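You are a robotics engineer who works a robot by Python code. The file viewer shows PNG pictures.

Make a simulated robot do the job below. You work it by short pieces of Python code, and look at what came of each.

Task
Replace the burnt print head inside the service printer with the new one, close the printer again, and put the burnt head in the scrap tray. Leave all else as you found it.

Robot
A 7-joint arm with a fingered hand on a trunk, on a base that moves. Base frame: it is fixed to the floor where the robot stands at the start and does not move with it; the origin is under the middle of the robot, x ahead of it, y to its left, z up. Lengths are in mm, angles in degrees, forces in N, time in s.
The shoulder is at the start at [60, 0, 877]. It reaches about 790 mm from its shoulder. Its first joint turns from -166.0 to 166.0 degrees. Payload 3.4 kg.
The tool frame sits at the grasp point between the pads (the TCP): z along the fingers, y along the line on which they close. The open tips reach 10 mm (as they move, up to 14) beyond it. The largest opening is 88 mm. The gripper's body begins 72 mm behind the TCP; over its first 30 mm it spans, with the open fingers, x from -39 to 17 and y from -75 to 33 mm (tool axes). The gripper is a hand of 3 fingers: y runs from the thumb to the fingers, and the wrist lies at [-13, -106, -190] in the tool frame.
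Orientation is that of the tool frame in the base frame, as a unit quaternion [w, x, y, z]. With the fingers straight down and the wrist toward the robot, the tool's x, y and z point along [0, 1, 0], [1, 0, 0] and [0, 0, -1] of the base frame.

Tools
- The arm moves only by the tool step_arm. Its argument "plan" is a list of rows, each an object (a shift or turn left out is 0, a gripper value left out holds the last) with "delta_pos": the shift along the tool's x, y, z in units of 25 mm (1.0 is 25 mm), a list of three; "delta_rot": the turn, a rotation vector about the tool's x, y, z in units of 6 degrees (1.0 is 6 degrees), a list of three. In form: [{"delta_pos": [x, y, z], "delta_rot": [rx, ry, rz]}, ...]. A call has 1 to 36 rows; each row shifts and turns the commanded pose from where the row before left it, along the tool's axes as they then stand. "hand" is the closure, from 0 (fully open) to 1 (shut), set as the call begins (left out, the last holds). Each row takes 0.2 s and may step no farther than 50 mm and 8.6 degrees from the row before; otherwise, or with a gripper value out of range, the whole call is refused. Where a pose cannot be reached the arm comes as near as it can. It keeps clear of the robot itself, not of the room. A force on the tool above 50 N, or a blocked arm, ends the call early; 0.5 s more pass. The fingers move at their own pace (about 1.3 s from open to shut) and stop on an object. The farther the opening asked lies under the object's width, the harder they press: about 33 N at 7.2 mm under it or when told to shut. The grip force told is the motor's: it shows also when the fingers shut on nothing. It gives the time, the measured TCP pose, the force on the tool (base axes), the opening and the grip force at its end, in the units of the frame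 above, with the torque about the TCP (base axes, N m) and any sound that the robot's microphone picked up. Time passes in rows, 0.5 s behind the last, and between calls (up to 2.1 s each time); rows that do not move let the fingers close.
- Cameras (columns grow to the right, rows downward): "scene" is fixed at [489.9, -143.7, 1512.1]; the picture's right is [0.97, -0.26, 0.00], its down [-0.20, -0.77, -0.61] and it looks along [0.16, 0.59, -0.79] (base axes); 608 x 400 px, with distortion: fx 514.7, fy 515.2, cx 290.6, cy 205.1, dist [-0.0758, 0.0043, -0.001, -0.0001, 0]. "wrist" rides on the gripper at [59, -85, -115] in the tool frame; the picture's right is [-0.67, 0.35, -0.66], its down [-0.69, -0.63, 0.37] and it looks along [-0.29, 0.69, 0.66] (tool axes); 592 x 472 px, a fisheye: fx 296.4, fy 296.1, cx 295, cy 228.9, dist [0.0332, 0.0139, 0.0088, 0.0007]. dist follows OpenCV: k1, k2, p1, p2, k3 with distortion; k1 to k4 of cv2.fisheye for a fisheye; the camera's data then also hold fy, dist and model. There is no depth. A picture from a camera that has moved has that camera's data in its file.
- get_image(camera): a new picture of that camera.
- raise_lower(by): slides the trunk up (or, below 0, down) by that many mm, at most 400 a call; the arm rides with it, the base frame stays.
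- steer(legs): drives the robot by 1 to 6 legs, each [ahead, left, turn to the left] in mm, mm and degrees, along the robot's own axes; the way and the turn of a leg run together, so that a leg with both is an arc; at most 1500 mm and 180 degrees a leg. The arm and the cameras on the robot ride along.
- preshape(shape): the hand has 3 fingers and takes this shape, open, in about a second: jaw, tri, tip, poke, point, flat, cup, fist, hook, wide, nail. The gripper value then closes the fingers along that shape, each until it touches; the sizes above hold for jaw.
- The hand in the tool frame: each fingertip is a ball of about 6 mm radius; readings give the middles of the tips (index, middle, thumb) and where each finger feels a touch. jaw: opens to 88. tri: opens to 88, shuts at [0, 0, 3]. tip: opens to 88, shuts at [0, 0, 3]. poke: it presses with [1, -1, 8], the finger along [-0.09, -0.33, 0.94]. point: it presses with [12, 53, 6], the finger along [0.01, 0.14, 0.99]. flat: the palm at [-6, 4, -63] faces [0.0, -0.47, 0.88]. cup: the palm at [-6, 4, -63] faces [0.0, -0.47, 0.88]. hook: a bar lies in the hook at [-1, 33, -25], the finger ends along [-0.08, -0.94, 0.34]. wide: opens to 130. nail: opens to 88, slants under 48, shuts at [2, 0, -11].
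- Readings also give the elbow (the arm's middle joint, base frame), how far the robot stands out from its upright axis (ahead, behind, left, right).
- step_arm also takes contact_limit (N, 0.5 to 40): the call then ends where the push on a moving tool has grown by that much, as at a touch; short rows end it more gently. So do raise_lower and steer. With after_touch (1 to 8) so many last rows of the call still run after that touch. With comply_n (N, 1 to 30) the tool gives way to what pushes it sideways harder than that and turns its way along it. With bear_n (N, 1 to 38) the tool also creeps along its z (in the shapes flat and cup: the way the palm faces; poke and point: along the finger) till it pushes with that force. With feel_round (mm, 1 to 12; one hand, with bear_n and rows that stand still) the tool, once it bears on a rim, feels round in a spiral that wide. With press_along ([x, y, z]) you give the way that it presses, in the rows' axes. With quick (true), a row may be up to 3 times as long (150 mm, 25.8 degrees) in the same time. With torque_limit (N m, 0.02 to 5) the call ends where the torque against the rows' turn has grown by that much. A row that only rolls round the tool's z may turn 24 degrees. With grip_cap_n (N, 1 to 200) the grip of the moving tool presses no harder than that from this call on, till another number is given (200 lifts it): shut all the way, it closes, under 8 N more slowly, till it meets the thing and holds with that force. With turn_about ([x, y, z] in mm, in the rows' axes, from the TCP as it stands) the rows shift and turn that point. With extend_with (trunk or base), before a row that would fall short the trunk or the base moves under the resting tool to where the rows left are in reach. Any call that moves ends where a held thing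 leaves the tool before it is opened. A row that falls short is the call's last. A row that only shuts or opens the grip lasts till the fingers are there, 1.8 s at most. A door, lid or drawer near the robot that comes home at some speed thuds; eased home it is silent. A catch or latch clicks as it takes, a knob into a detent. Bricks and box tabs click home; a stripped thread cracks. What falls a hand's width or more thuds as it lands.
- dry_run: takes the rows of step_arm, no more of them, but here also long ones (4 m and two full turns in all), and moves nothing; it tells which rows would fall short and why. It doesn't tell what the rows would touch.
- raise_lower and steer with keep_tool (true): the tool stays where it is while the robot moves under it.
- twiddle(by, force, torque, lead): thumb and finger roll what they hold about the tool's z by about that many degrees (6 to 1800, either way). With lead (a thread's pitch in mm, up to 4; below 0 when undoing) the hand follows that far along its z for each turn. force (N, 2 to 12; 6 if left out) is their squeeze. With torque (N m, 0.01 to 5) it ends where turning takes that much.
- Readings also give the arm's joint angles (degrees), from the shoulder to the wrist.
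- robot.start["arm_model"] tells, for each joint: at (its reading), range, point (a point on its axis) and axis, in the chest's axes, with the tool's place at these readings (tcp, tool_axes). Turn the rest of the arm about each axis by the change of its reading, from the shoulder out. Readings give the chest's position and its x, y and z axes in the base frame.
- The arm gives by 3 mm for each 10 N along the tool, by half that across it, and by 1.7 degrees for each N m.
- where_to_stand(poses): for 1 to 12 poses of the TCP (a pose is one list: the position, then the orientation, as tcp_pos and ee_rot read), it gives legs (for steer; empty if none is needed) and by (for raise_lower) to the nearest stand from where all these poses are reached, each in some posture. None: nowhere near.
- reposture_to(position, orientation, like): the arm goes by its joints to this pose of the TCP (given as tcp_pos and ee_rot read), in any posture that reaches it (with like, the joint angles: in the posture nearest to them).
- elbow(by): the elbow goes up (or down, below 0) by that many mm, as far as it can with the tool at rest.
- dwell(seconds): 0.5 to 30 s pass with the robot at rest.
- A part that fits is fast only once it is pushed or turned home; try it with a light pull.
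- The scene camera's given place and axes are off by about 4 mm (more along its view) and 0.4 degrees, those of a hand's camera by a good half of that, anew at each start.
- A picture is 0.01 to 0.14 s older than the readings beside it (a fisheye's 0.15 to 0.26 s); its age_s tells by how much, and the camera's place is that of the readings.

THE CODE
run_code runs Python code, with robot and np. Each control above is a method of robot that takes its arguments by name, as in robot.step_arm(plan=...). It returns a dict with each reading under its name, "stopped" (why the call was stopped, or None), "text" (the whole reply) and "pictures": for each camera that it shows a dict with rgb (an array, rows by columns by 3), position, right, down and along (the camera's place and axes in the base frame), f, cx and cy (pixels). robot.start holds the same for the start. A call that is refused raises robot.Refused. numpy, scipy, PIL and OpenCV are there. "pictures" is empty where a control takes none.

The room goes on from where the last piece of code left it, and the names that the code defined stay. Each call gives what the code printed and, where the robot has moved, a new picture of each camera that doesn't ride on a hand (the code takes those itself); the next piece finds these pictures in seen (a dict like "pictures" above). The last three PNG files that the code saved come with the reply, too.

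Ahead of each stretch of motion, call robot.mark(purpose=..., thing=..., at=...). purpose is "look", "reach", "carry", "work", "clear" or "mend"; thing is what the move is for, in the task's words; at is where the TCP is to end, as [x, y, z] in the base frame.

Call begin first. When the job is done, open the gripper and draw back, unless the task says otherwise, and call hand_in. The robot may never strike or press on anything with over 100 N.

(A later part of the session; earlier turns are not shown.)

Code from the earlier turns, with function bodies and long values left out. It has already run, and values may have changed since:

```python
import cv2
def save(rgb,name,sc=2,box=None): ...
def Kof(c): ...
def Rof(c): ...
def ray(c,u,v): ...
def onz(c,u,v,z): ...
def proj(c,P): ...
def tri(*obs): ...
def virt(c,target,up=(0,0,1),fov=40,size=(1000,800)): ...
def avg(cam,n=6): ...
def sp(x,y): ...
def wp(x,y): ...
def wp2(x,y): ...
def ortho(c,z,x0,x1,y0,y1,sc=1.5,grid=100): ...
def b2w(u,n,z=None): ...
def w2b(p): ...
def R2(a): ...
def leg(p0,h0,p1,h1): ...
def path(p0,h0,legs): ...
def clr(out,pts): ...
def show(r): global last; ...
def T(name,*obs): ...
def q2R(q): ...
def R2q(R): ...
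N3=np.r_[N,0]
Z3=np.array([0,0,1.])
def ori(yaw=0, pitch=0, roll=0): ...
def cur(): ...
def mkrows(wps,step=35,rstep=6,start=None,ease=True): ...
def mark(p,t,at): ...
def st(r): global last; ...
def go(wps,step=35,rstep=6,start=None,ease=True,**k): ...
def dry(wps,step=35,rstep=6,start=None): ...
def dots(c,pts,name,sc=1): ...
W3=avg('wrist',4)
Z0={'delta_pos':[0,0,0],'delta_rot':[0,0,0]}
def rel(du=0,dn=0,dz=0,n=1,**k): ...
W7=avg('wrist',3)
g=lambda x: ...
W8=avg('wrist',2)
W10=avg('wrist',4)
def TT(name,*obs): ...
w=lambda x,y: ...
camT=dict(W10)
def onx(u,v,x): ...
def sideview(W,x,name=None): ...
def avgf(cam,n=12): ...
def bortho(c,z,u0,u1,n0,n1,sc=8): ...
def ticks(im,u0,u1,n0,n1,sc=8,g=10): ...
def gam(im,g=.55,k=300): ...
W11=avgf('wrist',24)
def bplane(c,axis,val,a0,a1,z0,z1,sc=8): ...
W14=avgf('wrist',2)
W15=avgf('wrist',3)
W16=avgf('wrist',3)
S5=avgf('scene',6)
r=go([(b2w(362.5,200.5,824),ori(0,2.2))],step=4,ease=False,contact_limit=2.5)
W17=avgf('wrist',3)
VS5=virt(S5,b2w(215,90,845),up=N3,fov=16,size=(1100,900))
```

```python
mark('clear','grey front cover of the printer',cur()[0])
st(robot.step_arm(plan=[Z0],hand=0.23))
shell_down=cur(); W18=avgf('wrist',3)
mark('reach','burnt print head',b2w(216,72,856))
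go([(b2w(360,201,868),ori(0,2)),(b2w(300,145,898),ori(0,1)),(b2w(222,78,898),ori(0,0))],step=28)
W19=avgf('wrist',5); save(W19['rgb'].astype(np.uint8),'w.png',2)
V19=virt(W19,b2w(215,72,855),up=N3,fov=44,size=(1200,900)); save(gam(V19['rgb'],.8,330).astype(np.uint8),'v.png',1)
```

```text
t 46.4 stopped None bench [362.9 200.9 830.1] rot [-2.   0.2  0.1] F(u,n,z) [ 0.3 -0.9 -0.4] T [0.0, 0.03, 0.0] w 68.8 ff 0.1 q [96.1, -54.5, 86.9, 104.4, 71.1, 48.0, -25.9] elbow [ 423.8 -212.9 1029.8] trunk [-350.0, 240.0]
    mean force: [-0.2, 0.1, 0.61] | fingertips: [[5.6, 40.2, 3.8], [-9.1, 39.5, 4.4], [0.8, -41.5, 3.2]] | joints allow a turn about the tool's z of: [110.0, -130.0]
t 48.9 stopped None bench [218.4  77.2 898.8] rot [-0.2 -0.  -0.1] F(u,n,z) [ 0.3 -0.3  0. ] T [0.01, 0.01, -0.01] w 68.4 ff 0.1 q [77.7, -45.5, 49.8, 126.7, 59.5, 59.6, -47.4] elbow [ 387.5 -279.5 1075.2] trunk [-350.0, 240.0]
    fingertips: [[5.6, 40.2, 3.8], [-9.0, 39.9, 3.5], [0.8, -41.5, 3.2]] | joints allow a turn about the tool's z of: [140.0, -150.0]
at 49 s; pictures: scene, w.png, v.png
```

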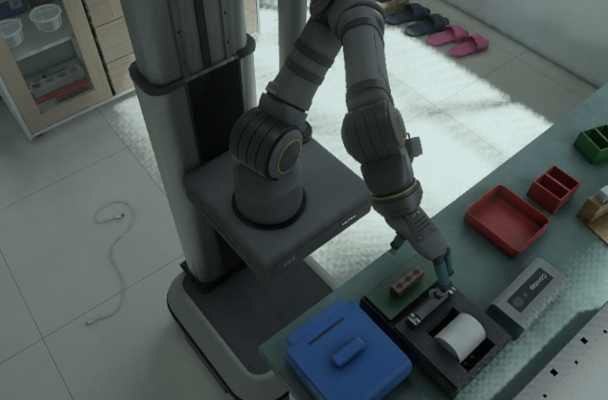

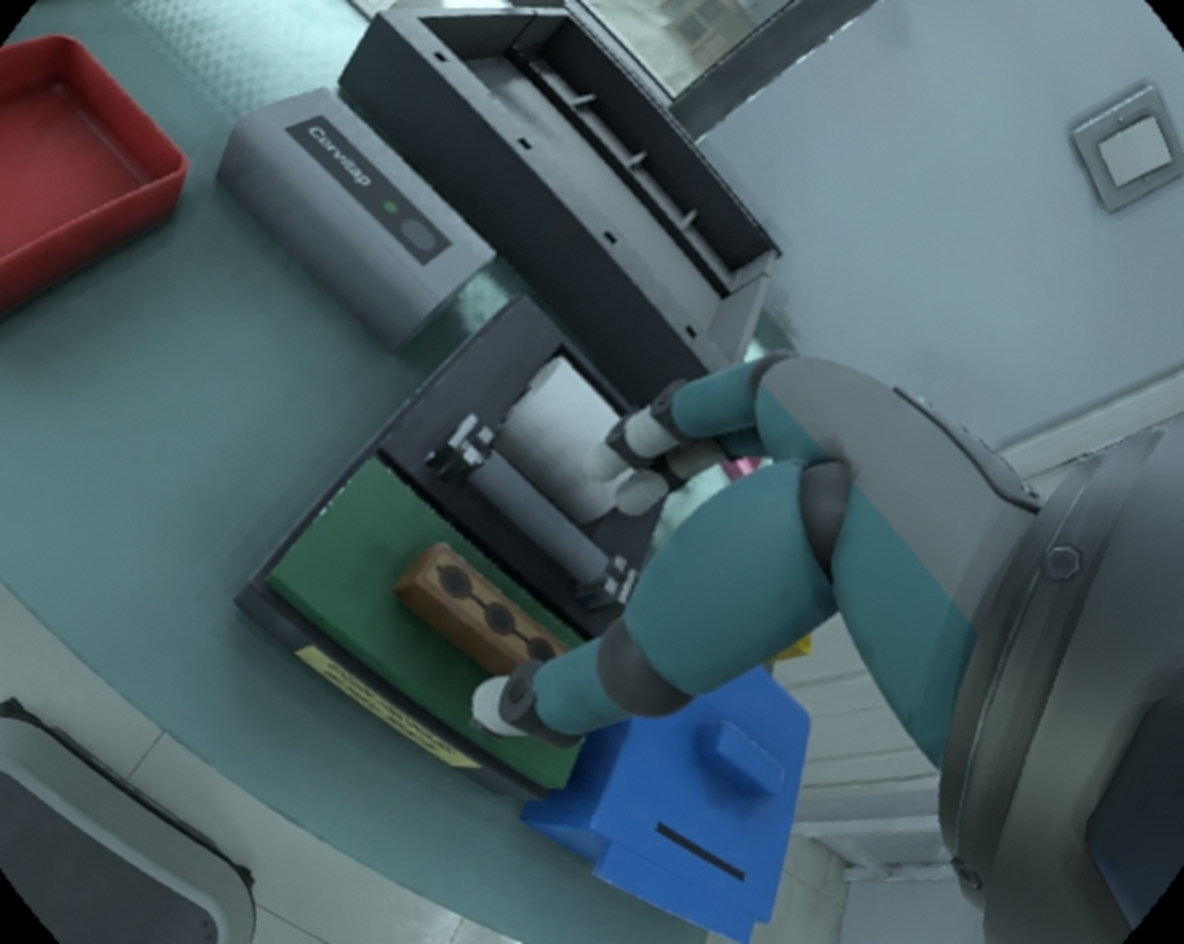

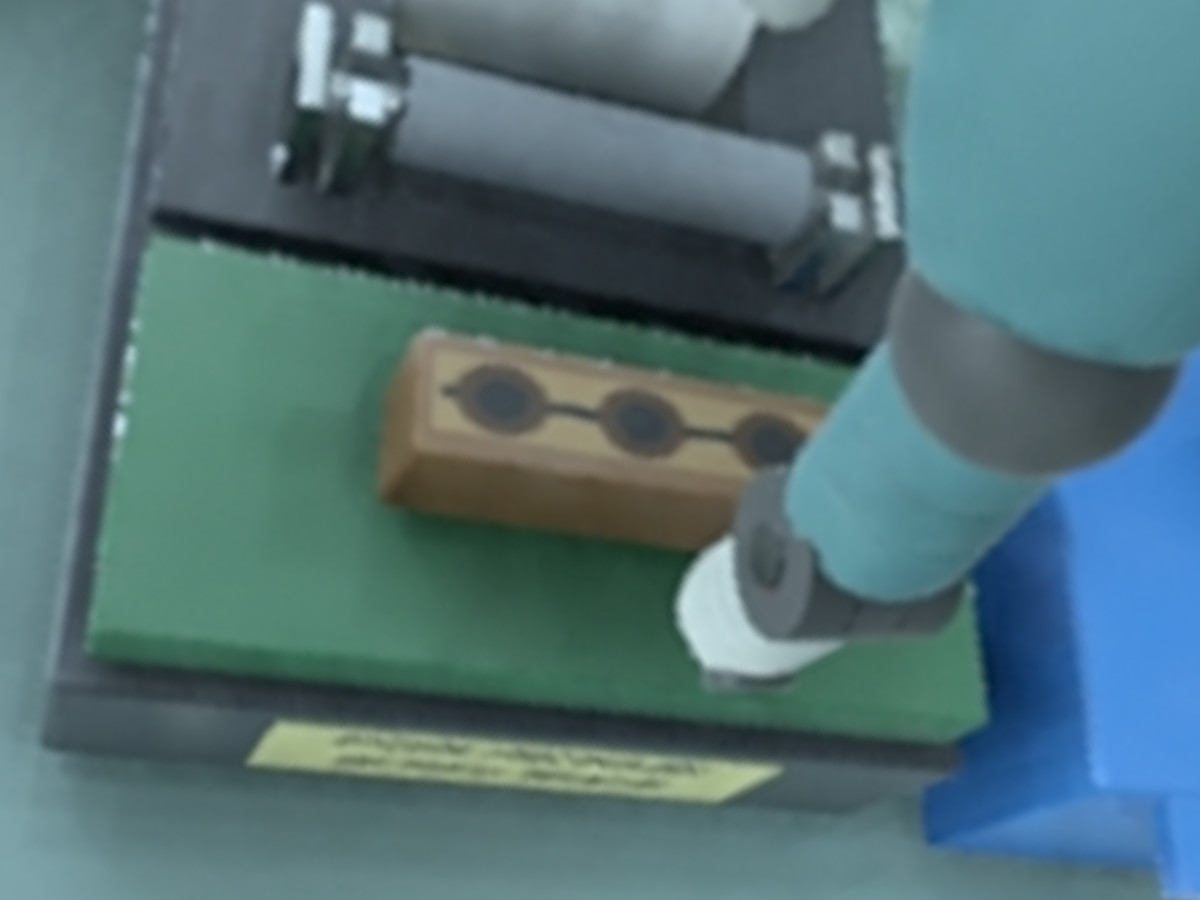

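```python
T('spot1',(V19,502,399),(VS5,416,544));T('spot2',(V19,642,423),(VS5,496,553));T('spot3',(V19,773,443),(VS5,577,564))
T('board FL',(V19,88,632),(VS5,300,632));T('board BL',(V19,150,233),(VS5,300,390));T('board FR',(V19,987,718),(VS5,808,695))
bx=(145,285,30,135)
save(np.vstack([ticks(gam(bortho(W19,858,*bx,sc=7),.8,330),*bx,sc=7),ticks(gam(bortho(W19,842,*bx,sc=7),.8,330),*bx,sc=7)]),'v.png',1)
```

```text
spot1 [760.8 174.2 865.9] bench [232.5  72.2 865.9] [1.5, 1.5]
spot2 [744.5 166.9 865.8] bench [214.6  72.3 865.8] [1.5, 1.5]
spot3 [728.3 159.6 866.2] bench [196.9  72.4 866.2] [1.3, 1.3]
board FL [786.9 215.8 844.8] bench [273.2  44.7 844.8] [1.0, 1.0]
board BL [807.4 168.  845.5] bench [272.6  96.7 845.5] [0.1, 0.1]
board FR [680.7 166.8 847.8] bench [156.2  46.5 847.8] [1.8, 1.8]
at 49 s; pictures: v.png
```

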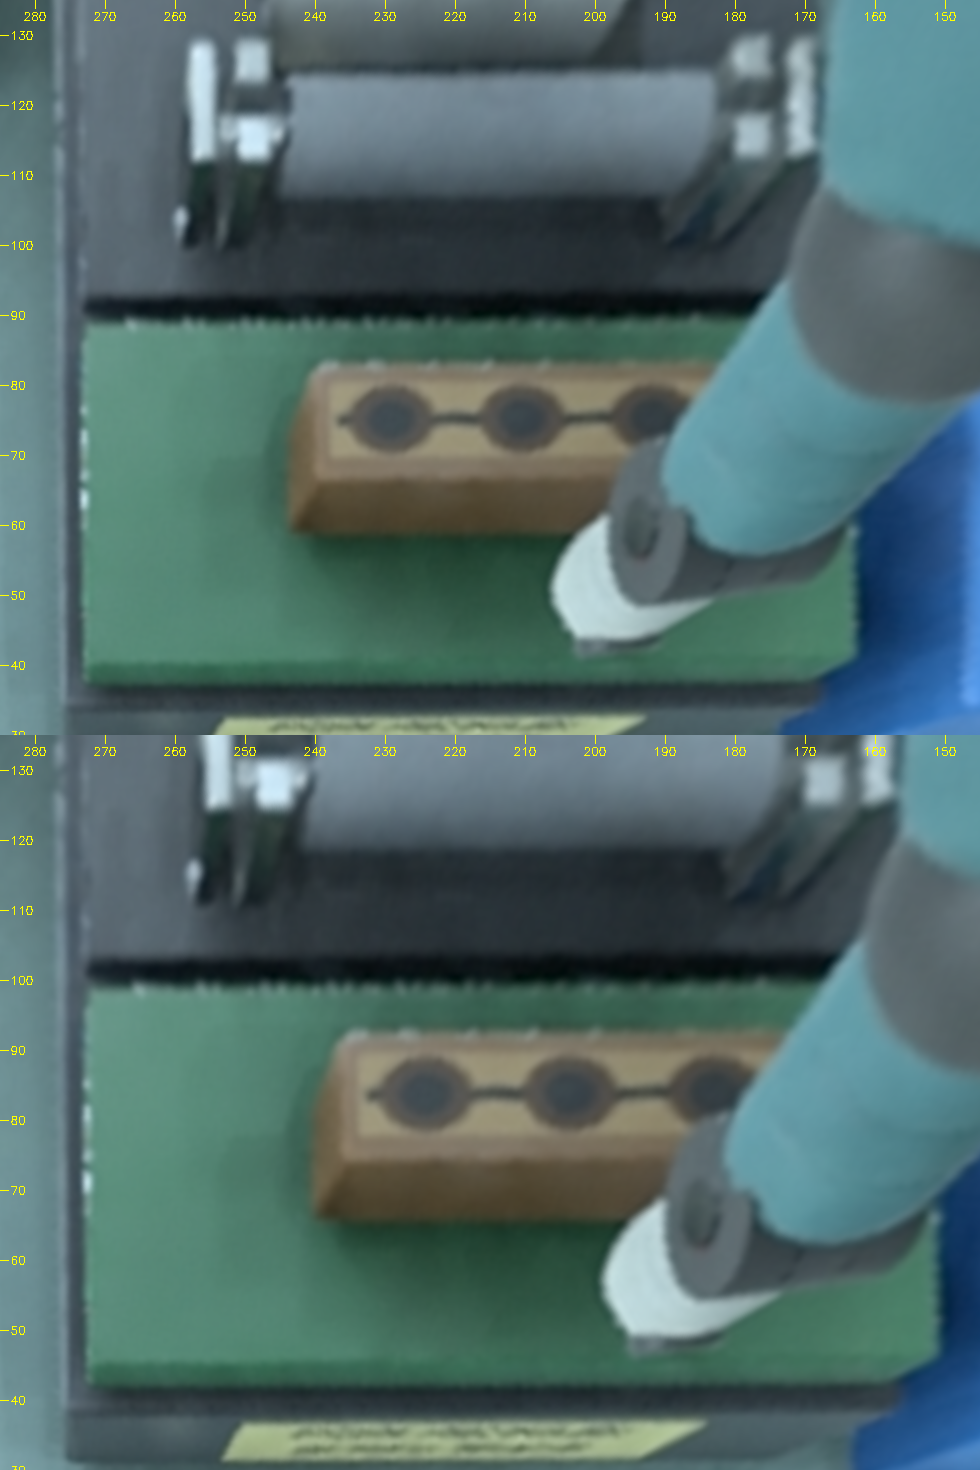

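```python
mark('reach','burnt print head',b2w(216,71.7,857.5))
go([(b2w(215.5,72,878),ori())],step=6,ease=False,hand=0.6)
W20=avgf('wrist',5); save(W20['rgb'].astype(np.uint8),'w.png',2)
bx=(170,260,45,100)
save(np.vstack([ticks(gam(bortho(W19,865,*bx,sc=10),.8,330),*bx,sc=10),ticks(gam(bortho(W20,865,*bx,sc=10),.8,330),*bx,sc=10)]),'v.png',1)
```

```text
t 50.3 stopped None bench [217.9  74.  877.4] rot [-0.2 -0.  -0. ] F(u,n,z) [-0.3 -0.  -0.4] T [-0.02, 0.0, -0.02] w 33.8 ff 0.1 q [77.0, -46.4, 51.0, 130.9, 62.2, 57.1, -50.1] elbow [ 392.1 -281.1 1075. ] trunk [-350.0, 240.0]
    fingertips: [[4.5, 22.0, 2.9], [-8.6, 22.5, 2.9], [-0.2, -21.5, 1.8]] | joints allow a turn about the tool's z of: [160.0, -180.0]
at 50 s; pictures: scene, w.png, v.png
```

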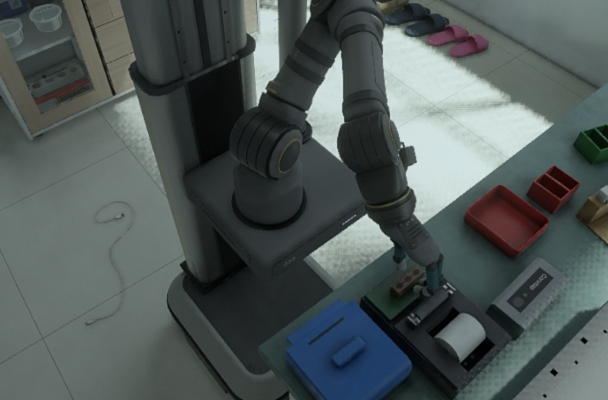

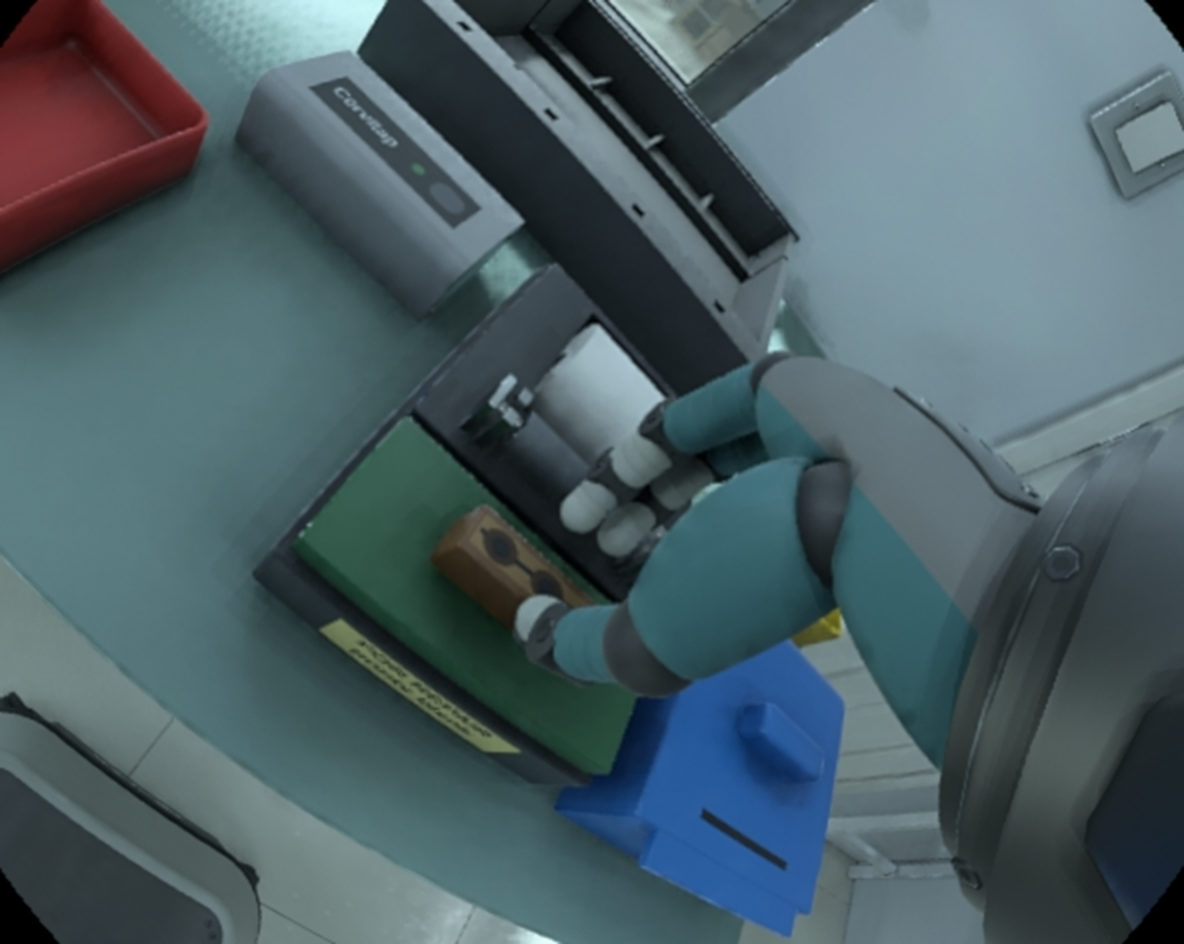

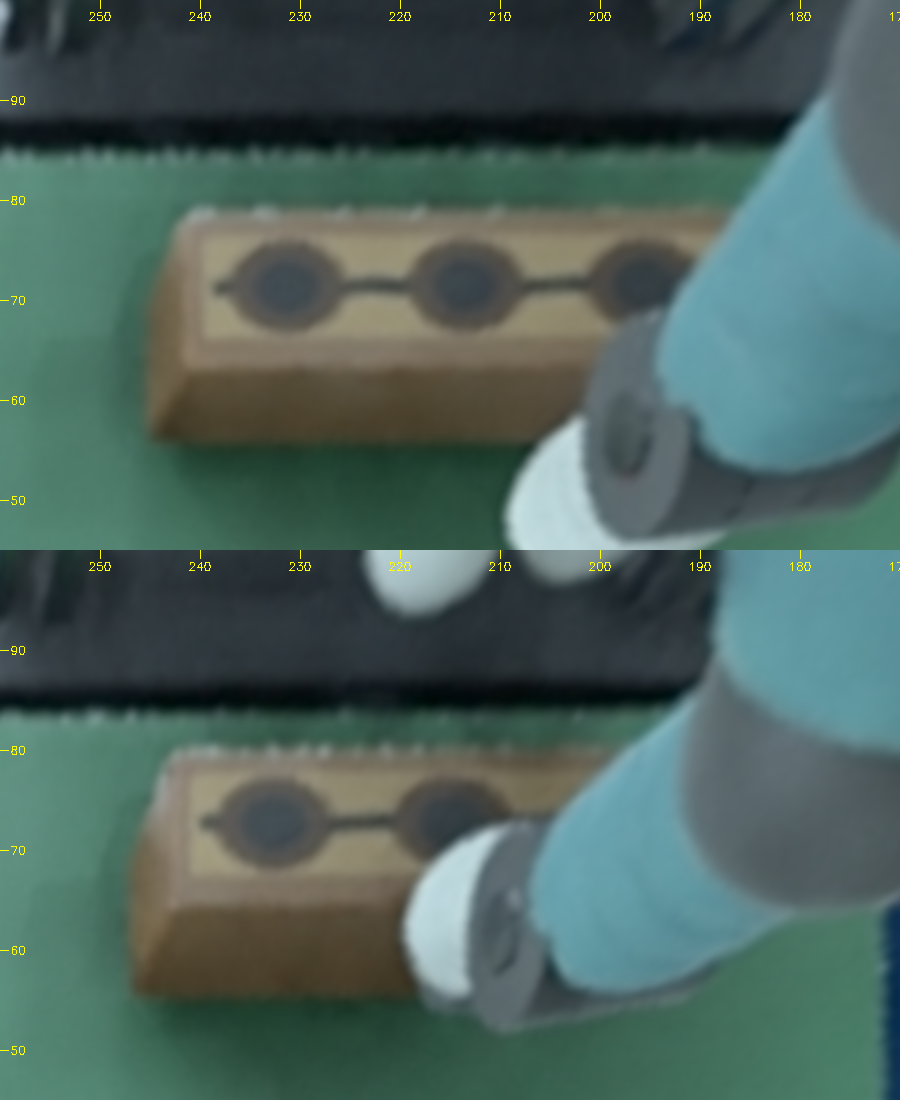

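```python
r=go([(b2w(216,72.5,858),ori())],step=7,ease=False,contact_limit=3)
if not r['stopped']:
    mark('work','burnt print head',b2w(216,72,858))
    st(robot.step_arm(plan=[Z0]*2,hand=1.0,grip_cap_n=22))
    W21=avgf('wrist',4); head_pose=cur()
    save(W21['rgb'].astype(np.uint8),'w0.png',1.5)
    mark('work','burnt print head',b2w(216,72,885))
    rel(dz=27,n=6,contact_limit=16)
W22=avgf('wrist',4); save(W22['rgb'].astype(np.uint8),'w.png',2)
```

```text
t 51.6 stopped None bench [216.6  70.7 857.1] rot [ 0.1  0.1 -0. ] F(u,n,z) [-0.3  0.4 -0.4] T [0.01, -0.01, 0.02] w 35.0 ff 0.0 q [76.4, -45.0, 52.7, 133.7, 63.7, 53.7, -52.0] elbow [ 387.7 -282.9 1076.9] trunk [-350.0, 240.0]
    fingertips: [[4.6, 23.1, 2.5], [-8.0, 24.2, 3.3], [0.0, -24.0, 2.2]] | joints allow a turn about the tool's z of: [190.0, -190.0]
t 53.4 stopped None bench [216.6  71.3 856.9] rot [ 0.  0. -0.] F(u,n,z) [-0.3  1.4  0.6] T [-0.02, 0.02, 0.01] w 10.9 ff 21.9 q [76.4, -44.9, 52.8, 133.7, 63.7, 53.6, -52.1] elbow [ 387.7 -282.9 1076.9] trunk [-350.0, 240.0]
    mean force: [0.42, -0.67, 0.0] | fingertips: [[5.2, 10.8, 2.5], [-10.1, 11.4, 3.2], [0.0, -12.0, 1.9]] | touch: [[5.3, 8.1, 3.5], [-10.1, 8.2, 4.1], [0.2, -7.8, 2.1]] | joints allow a turn about the tool's z of: [190.0, -190.0]
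t 55.1 stopped None bench [215.7  70.8 885.3] rot [ 0.1  0.  -0. ] F(u,n,z) [-0.6  0.5 -1.2] T [0.02, -0.03, 0.0] w 10.1 ff 21.9 q [77.5, -46.3, 50.0, 129.6, 61.1, 58.9, -49.5] elbow [ 393.3 -283.6 1072.9] trunk [-350.0, 240.0]
    fingertips: [[5.7, 11.3, 1.9], [-9.3, 11.4, 3.5], [0.0, -12.0, 1.9]] | touch: [[6.0, 8.2, 2.7], [-8.7, 8.5, 3.7], [-0.3, -8.7, 2.5]] | joints allow a turn about the tool's z of: [150.0, -160.0] | heard: pop
at 55 s; pictures: scene, w0.png, w.png
```

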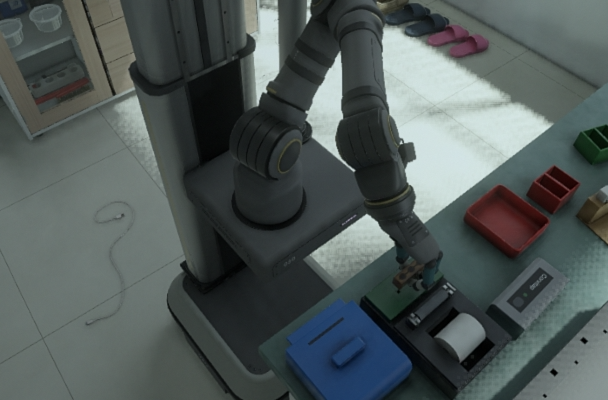

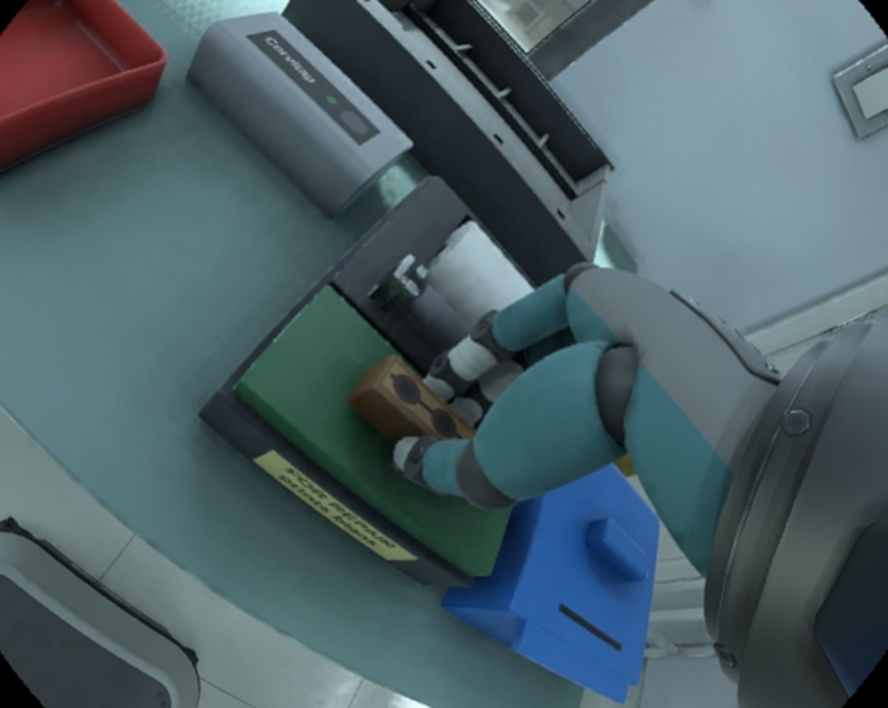

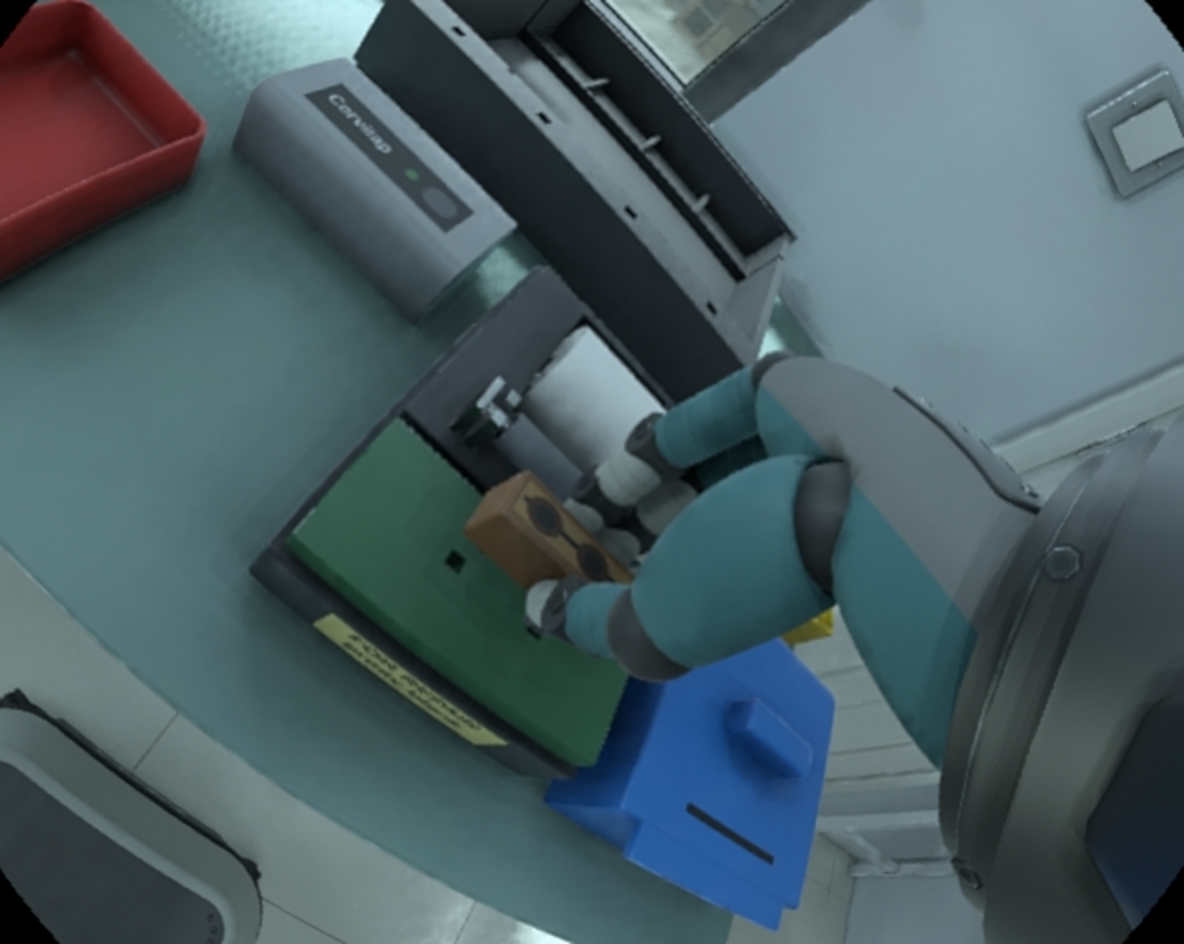

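```python
S6=avgf('scene',8)
VS6=virt(S6,b2w(215,72,865),up=Z3,fov=9,size=(900,900)); save(gam(VS6['rgb'],.7,450).astype(np.uint8),'v.png',1)
bx=(150,285,35,110)
save(np.vstack([ticks(gam(bortho(W22,845.5,*bx,sc=8),.8,330),*bx,sc=8),ticks(gam(bortho(S6,845.5,*bx,sc=8),.8,460),*bx,sc=8)]),'v2.png',1)
```

```text
at 55 s; pictures: v.png, v2.png
```

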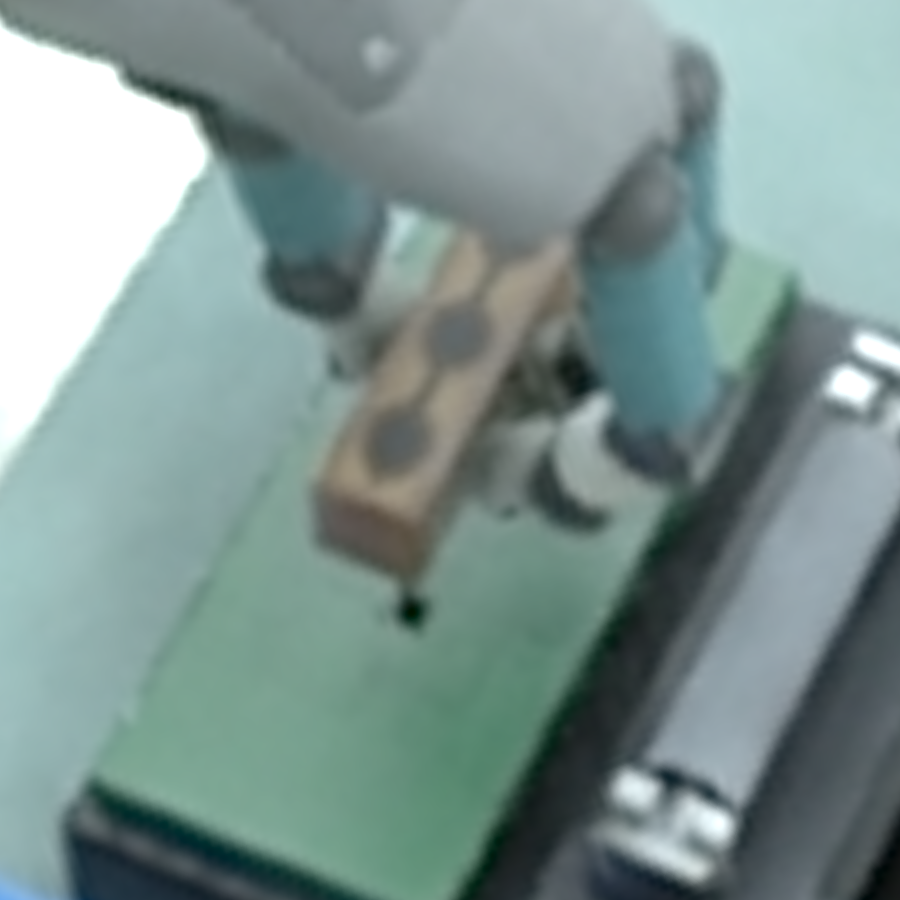

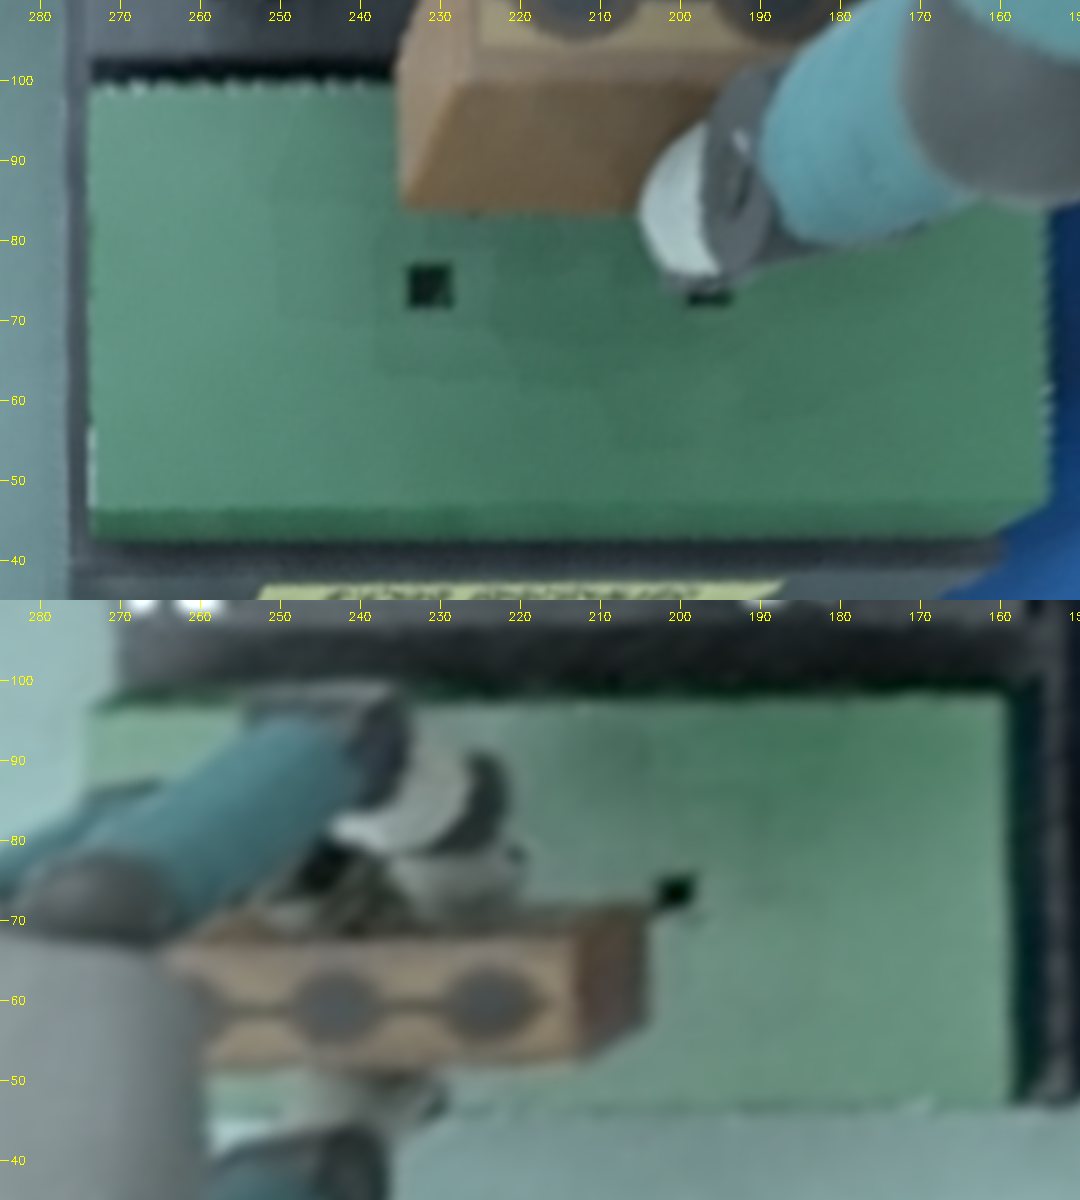

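```python
mark('carry','burnt print head',b2w(348,80,818))
go([(b2w(275,75,890),ori()),(b2w(338,80,866),ori()),(b2w(348,80,828),ori())],step=26)
W23=avgf('wrist',4); S7=avgf('scene',8)
r=go([(b2w(*w2b(cur()[0])[:2],810),ori())],step=3,ease=False,contact_limit=1.5)
W24=avgf('wrist',4); save(W24['rgb'].astype(np.uint8),'w.png',2)
bx=(150,285,35,110)
save(ticks(gam(bortho(S7,847.5,*bx,sc=8),.8,460),*bx,sc=8),'v2.png',1)
```

```text
t 57.4 stopped None bench [348.5  81.4 828.3] rot [ 0.1  0.  -0. ] F(u,n,z) [ 0.1 -0.5 -0.3] T [0.01, 0.01, -0.01] w 10.0 ff 22.0 q [68.8, -60.4, 67.4, 130.2, 71.0, 53.2, -29.7] elbow [ 433.2 -316.3 1016.9] trunk [-350.0, 240.0]
    fingertips: [[1.1, 11.4, 3.5], [-9.7, 7.5, 3.2], [2.9, -12.0, 1.9]] | touch: [[0.5, 8.3, 2.9], [-7.6, 6.3, 2.7], [2.0, -8.6, 1.9]] | joints allow a turn about the tool's z of: [170.0, 0.0]
t 59.0 stopped stopped in row 6: the force on the tool changed by as much as was asked; the commanded pose now lies on the row's line, as far along as the tool got bench [348.9  80.8 819. ] rot [ 0.1  0.  -0. ] F(u,n,z) [-0.8 -0.4 -0.3] T [0.01, -0.01, -0.01] w 9.3 ff 22.2 q [68.6, -60.0, 68.7, 131.0, 71.8, 51.7, -30.0] elbow [ 429.9 -322.8 1017.2] trunk [-350.0, 240.0]
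    fingertips: [[5.8, 9.1, 1.8], [-8.7, 12.2, 4.0], [-3.9, -12.1, 2.2]] | touch: [[5.4, 7.0, 1.6], [-10.9, 8.5, 3.6], [-4.1, -7.6, 1.9]] | joints allow a turn about the tool's z of: [170.0, 0.0] | stopped in row 6: the force on the tool changed by as much as was asked; the commanded pose now lies on the row's line, as far along as the tool got
at 59 s; pictures: scene, w.png, v2.png
```

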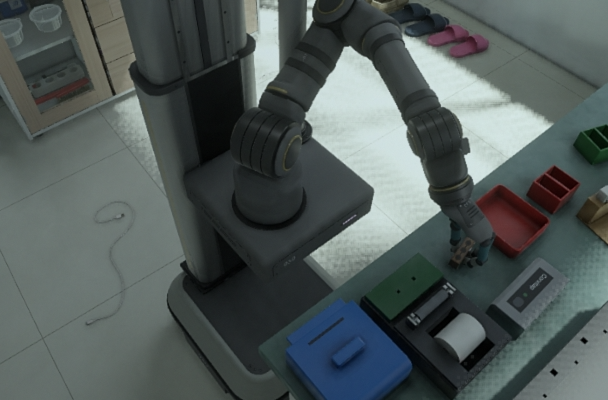

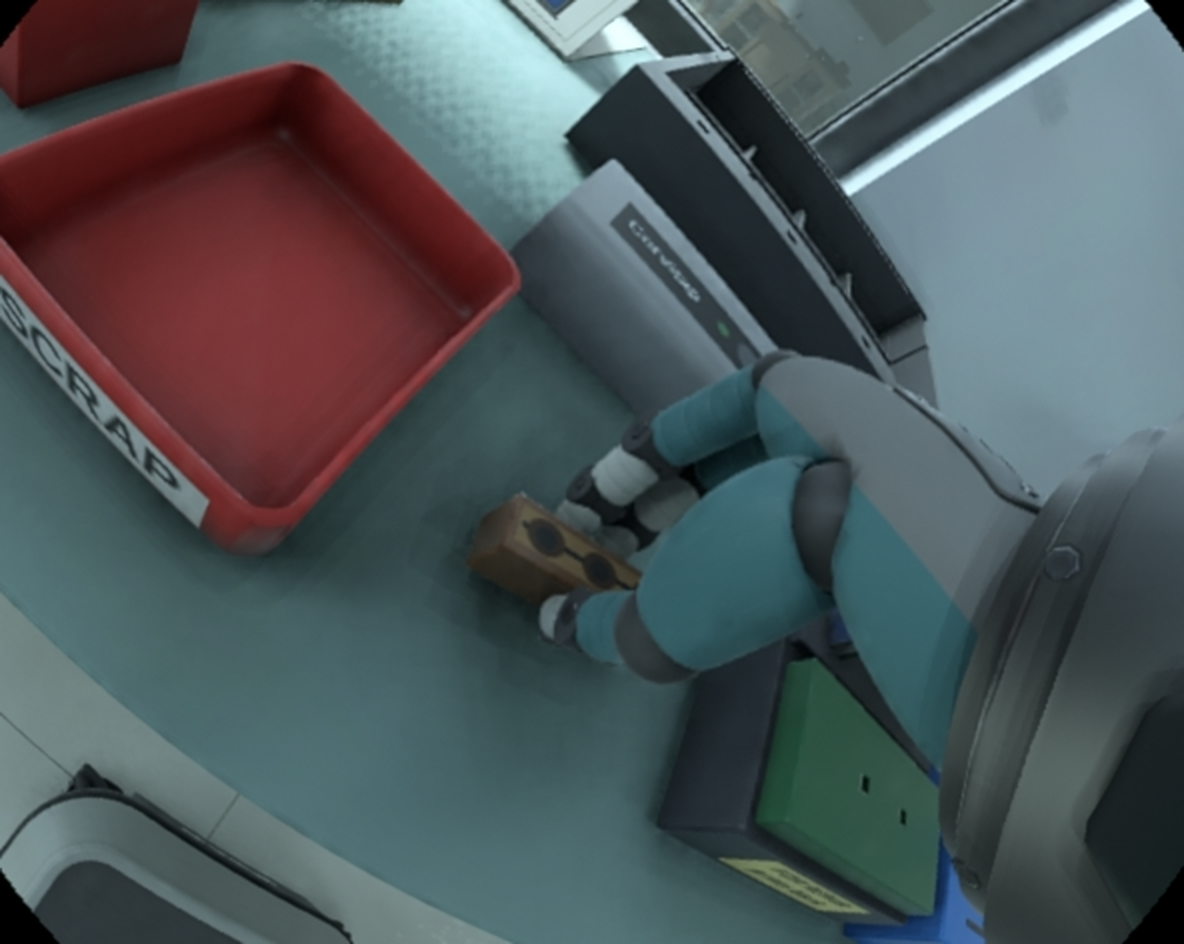

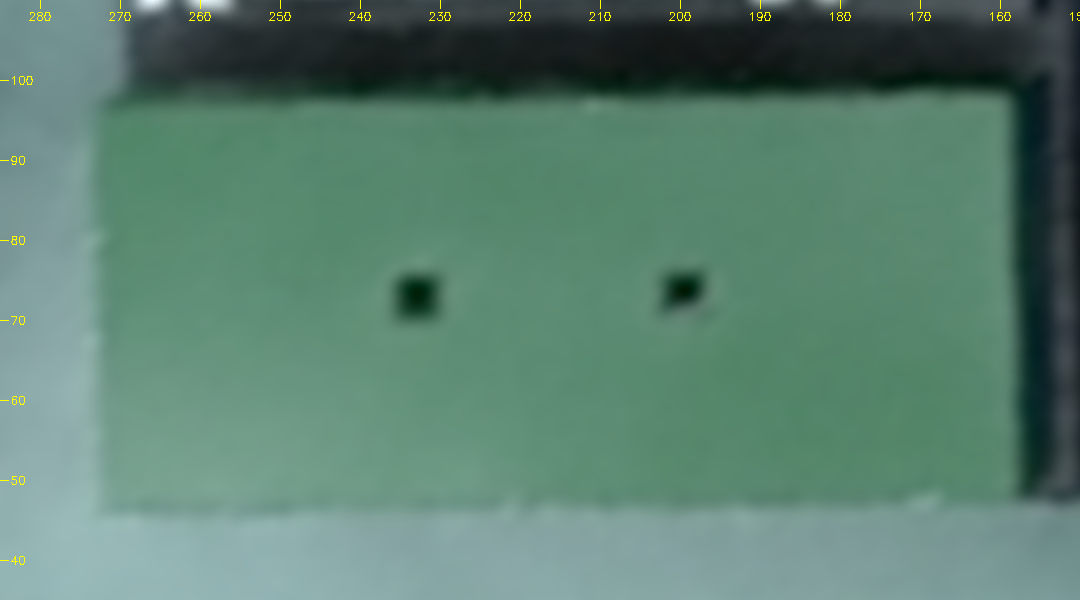

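```python
def tortho(W,z,x0=-40,x1=45,y0=-30,y1=30,sc=8):
    xs=np.arange(x1,x0,-1/sc);ys=np.arange(y1,y0,-1/sc);X,Y=np.meshgrid(xs,ys)
    px=proj(camT,np.c_[X.ravel(),Y.ravel(),np.full(X.size,z)]).reshape(X.shape+(2,)).astype(np.float32)
    im=np.ascontiguousarray(gam(cv2.remap(W['rgb'],px[...,0],px[...,1],cv2.INTER_CUBIC),.8,340).astype(np.uint8))
    for x in range(-40,45,10):
        for y in range(-30,30,10): cv2.drawMarker(im,(int((x1-x)*sc),int((y1-y)*sc)),(255,255,0) if (x or y) else (255,0,0),0,7)
    return im
save(np.vstack([np.hstack([tortho(W21,-8),tortho(W22,-8)]),np.hstack([tortho(W23,-8),tortho(W24,-8)])]),'v.png',1)
```

```text
at 59 s; pictures: v.png
```

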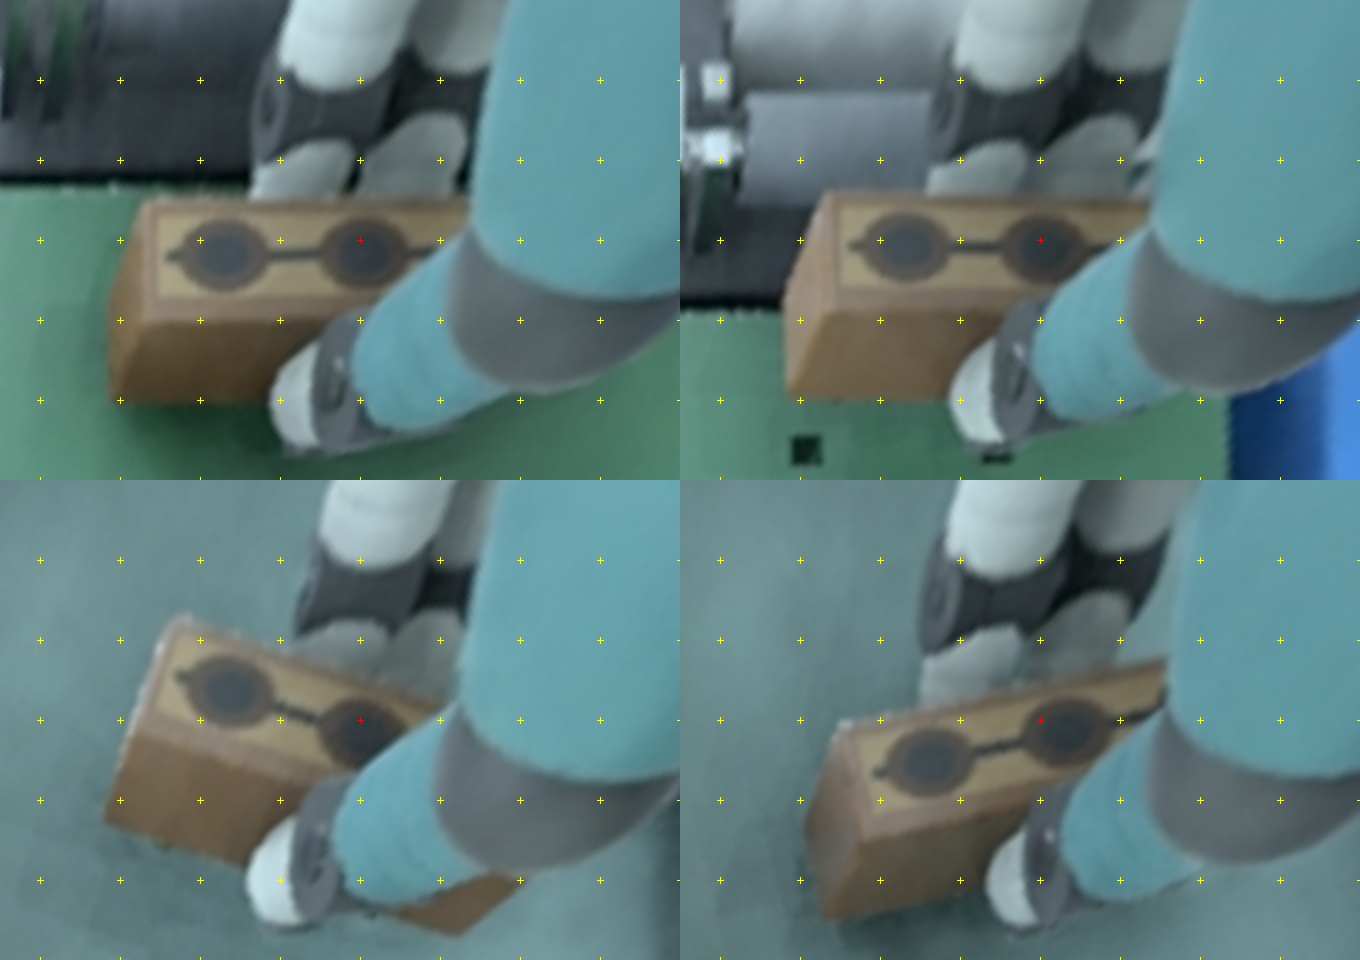

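```python
mark('carry','burnt print head',b2w(348,80,817.5))
rel(dz=-1.2,n=3,grip_cap_n=7)
W25=avgf('wrist',3)
save(np.hstack([tortho(W24,-8),tortho(W25,-8)]),'v.png',1)
```

```text
t 60.3 stopped None bench [348.5  80.5 818.8] rot [ 0.1  0.1 -0. ] F(u,n,z) [-1.2 -0.9  2.3] T [-0.02, 0.0, 0.02] w 10.9 ff 7.3 q [68.6, -59.9, 68.7, 131.1, 71.9, 51.6, -30.2] elbow [ 431.8 -321.4 1019. ] trunk [-350.0, 240.0]
    fingertips: [[5.3, 11.5, 3.2], [-9.6, 10.4, 3.1], [-0.2, -12.6, 2.7]] | touch: [[5.5, 6.0, 2.8], [-9.2, 6.3, 2.4], [0.2, -8.8, 3.3]] | joints allow a turn about the tool's z of: [170.0, 0.0]
at 60 s; pictures: scene, v.png
```

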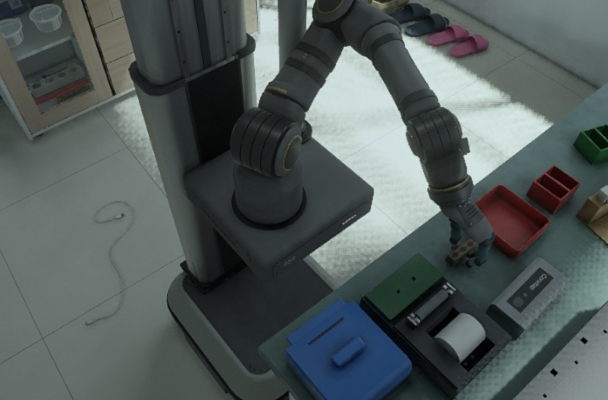

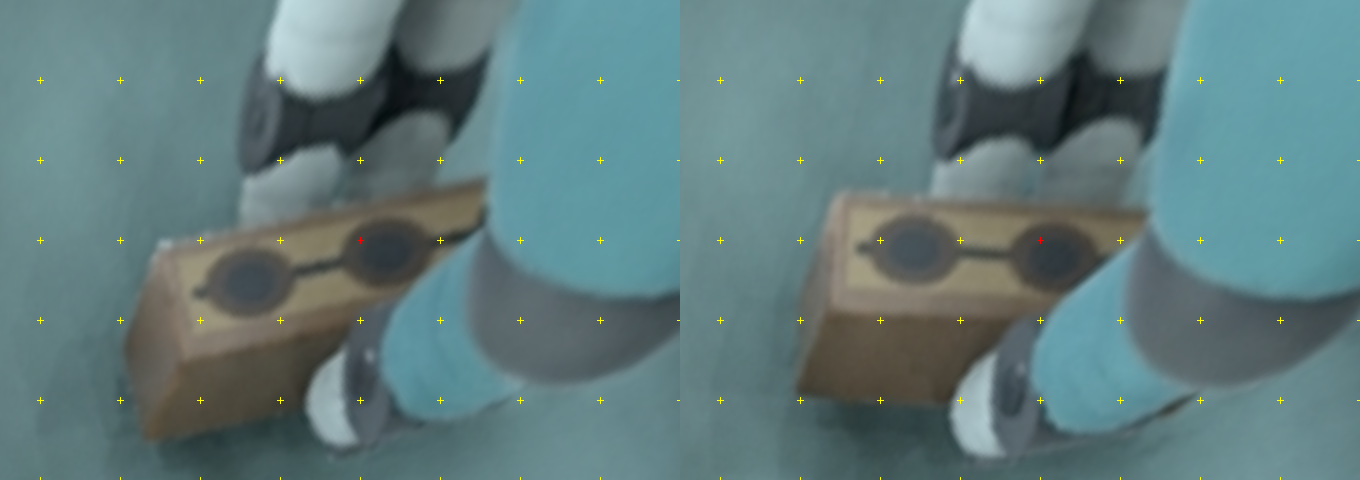

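```python
h=lambda W,x,y:(W,x/2-.25,y/2-.25)
T('drawer FR bottom',h(W7,514,250),h(W8,563,248),h(W11,700,400)) if False else None
print('drawer FR bottom',w2b(onz(*h(W7,514,250),799.5)),w2b(onz(*h(W8,563,248),799.5)))
T('drawer BR top',h(W7,697,120),h(W11,1040,172),h(W19,782,254))
T('drawer FR top',h(W7,577,192),h(W10,808,363))
T('yellow far top',h(W7,621,339),h(W11,790,642))
T('yellow 2',h(W11,853,681),h(W3,767,663))
print([w2b(onz(*h(W11,*q),845)) for q in [(790,642),(853,681),(787,783),(717,756)]])
def P7(p,R): return [float(x) for x in p]+R2q(R)
base_poses=[P7(b2w(216,72,857),ori()),P7(b2w(216,72,925),ori()),P7(b2w(75,98,856),ori(5)),P7(b2w(362,202,832),ori(0,2)),P7(b2w(463,85,825),ori())]
for yaw in (76.4,-103.6):
    ps=[P7(b2w(86,348,823),ori(yaw)),P7(b2w(86,348,890),ori(yaw))]
    print(yaw,robot.where_to_stand(poses=ps)['text']); print('  all',robot.where_to_stand(poses=ps+base_poses)['text'])
print(last['robot x, y, heading'],w2b(np.array(last['robot x, y, heading'])),last['stands out'])
```

```text
drawer FR bottom [149.7 287.4 799.5] [152.9 288.5 799.5]
drawer BR top [ 866.9 -292.1  858.2] bench [140.5 541.5 858.2] [0.5, 1.4, 1.8]
drawer FR top [779.6 -74.7 844.5] bench [148.9 307.3 844.5] [2.6, 2.6]
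yellow far top [694.5 -46.7 838.3] bench [ 82.3 247.3 838.3] [0.1, 0.1]
yellow 2 [653.4 -75.  841.8] bench [ 33.4 256.5 841.8] [0.1, 0.1]
[array([ 88.6, 246.1, 845. ]), array([ 37.3, 255.8, 845. ]), array([ 24.1, 196. , 845. ]), array([ 74.9, 185.8, 845. ])]
76.4 legs: [[300.0, -450.0, 0.0]]
by: 0.0
  all legs: None
by: None
-103.6 legs: [[300.0, 75.0, 0.0]]
by: -100.0
  all legs: [[300.0, 150.0, 0.0]]
by: -100.0
[586.6, 535.7, -65.8] [ 219.7 -328.9  -65.8] [455.0, 256.0, 292.0, 266.0]
at 60 s; pictures: scene
```

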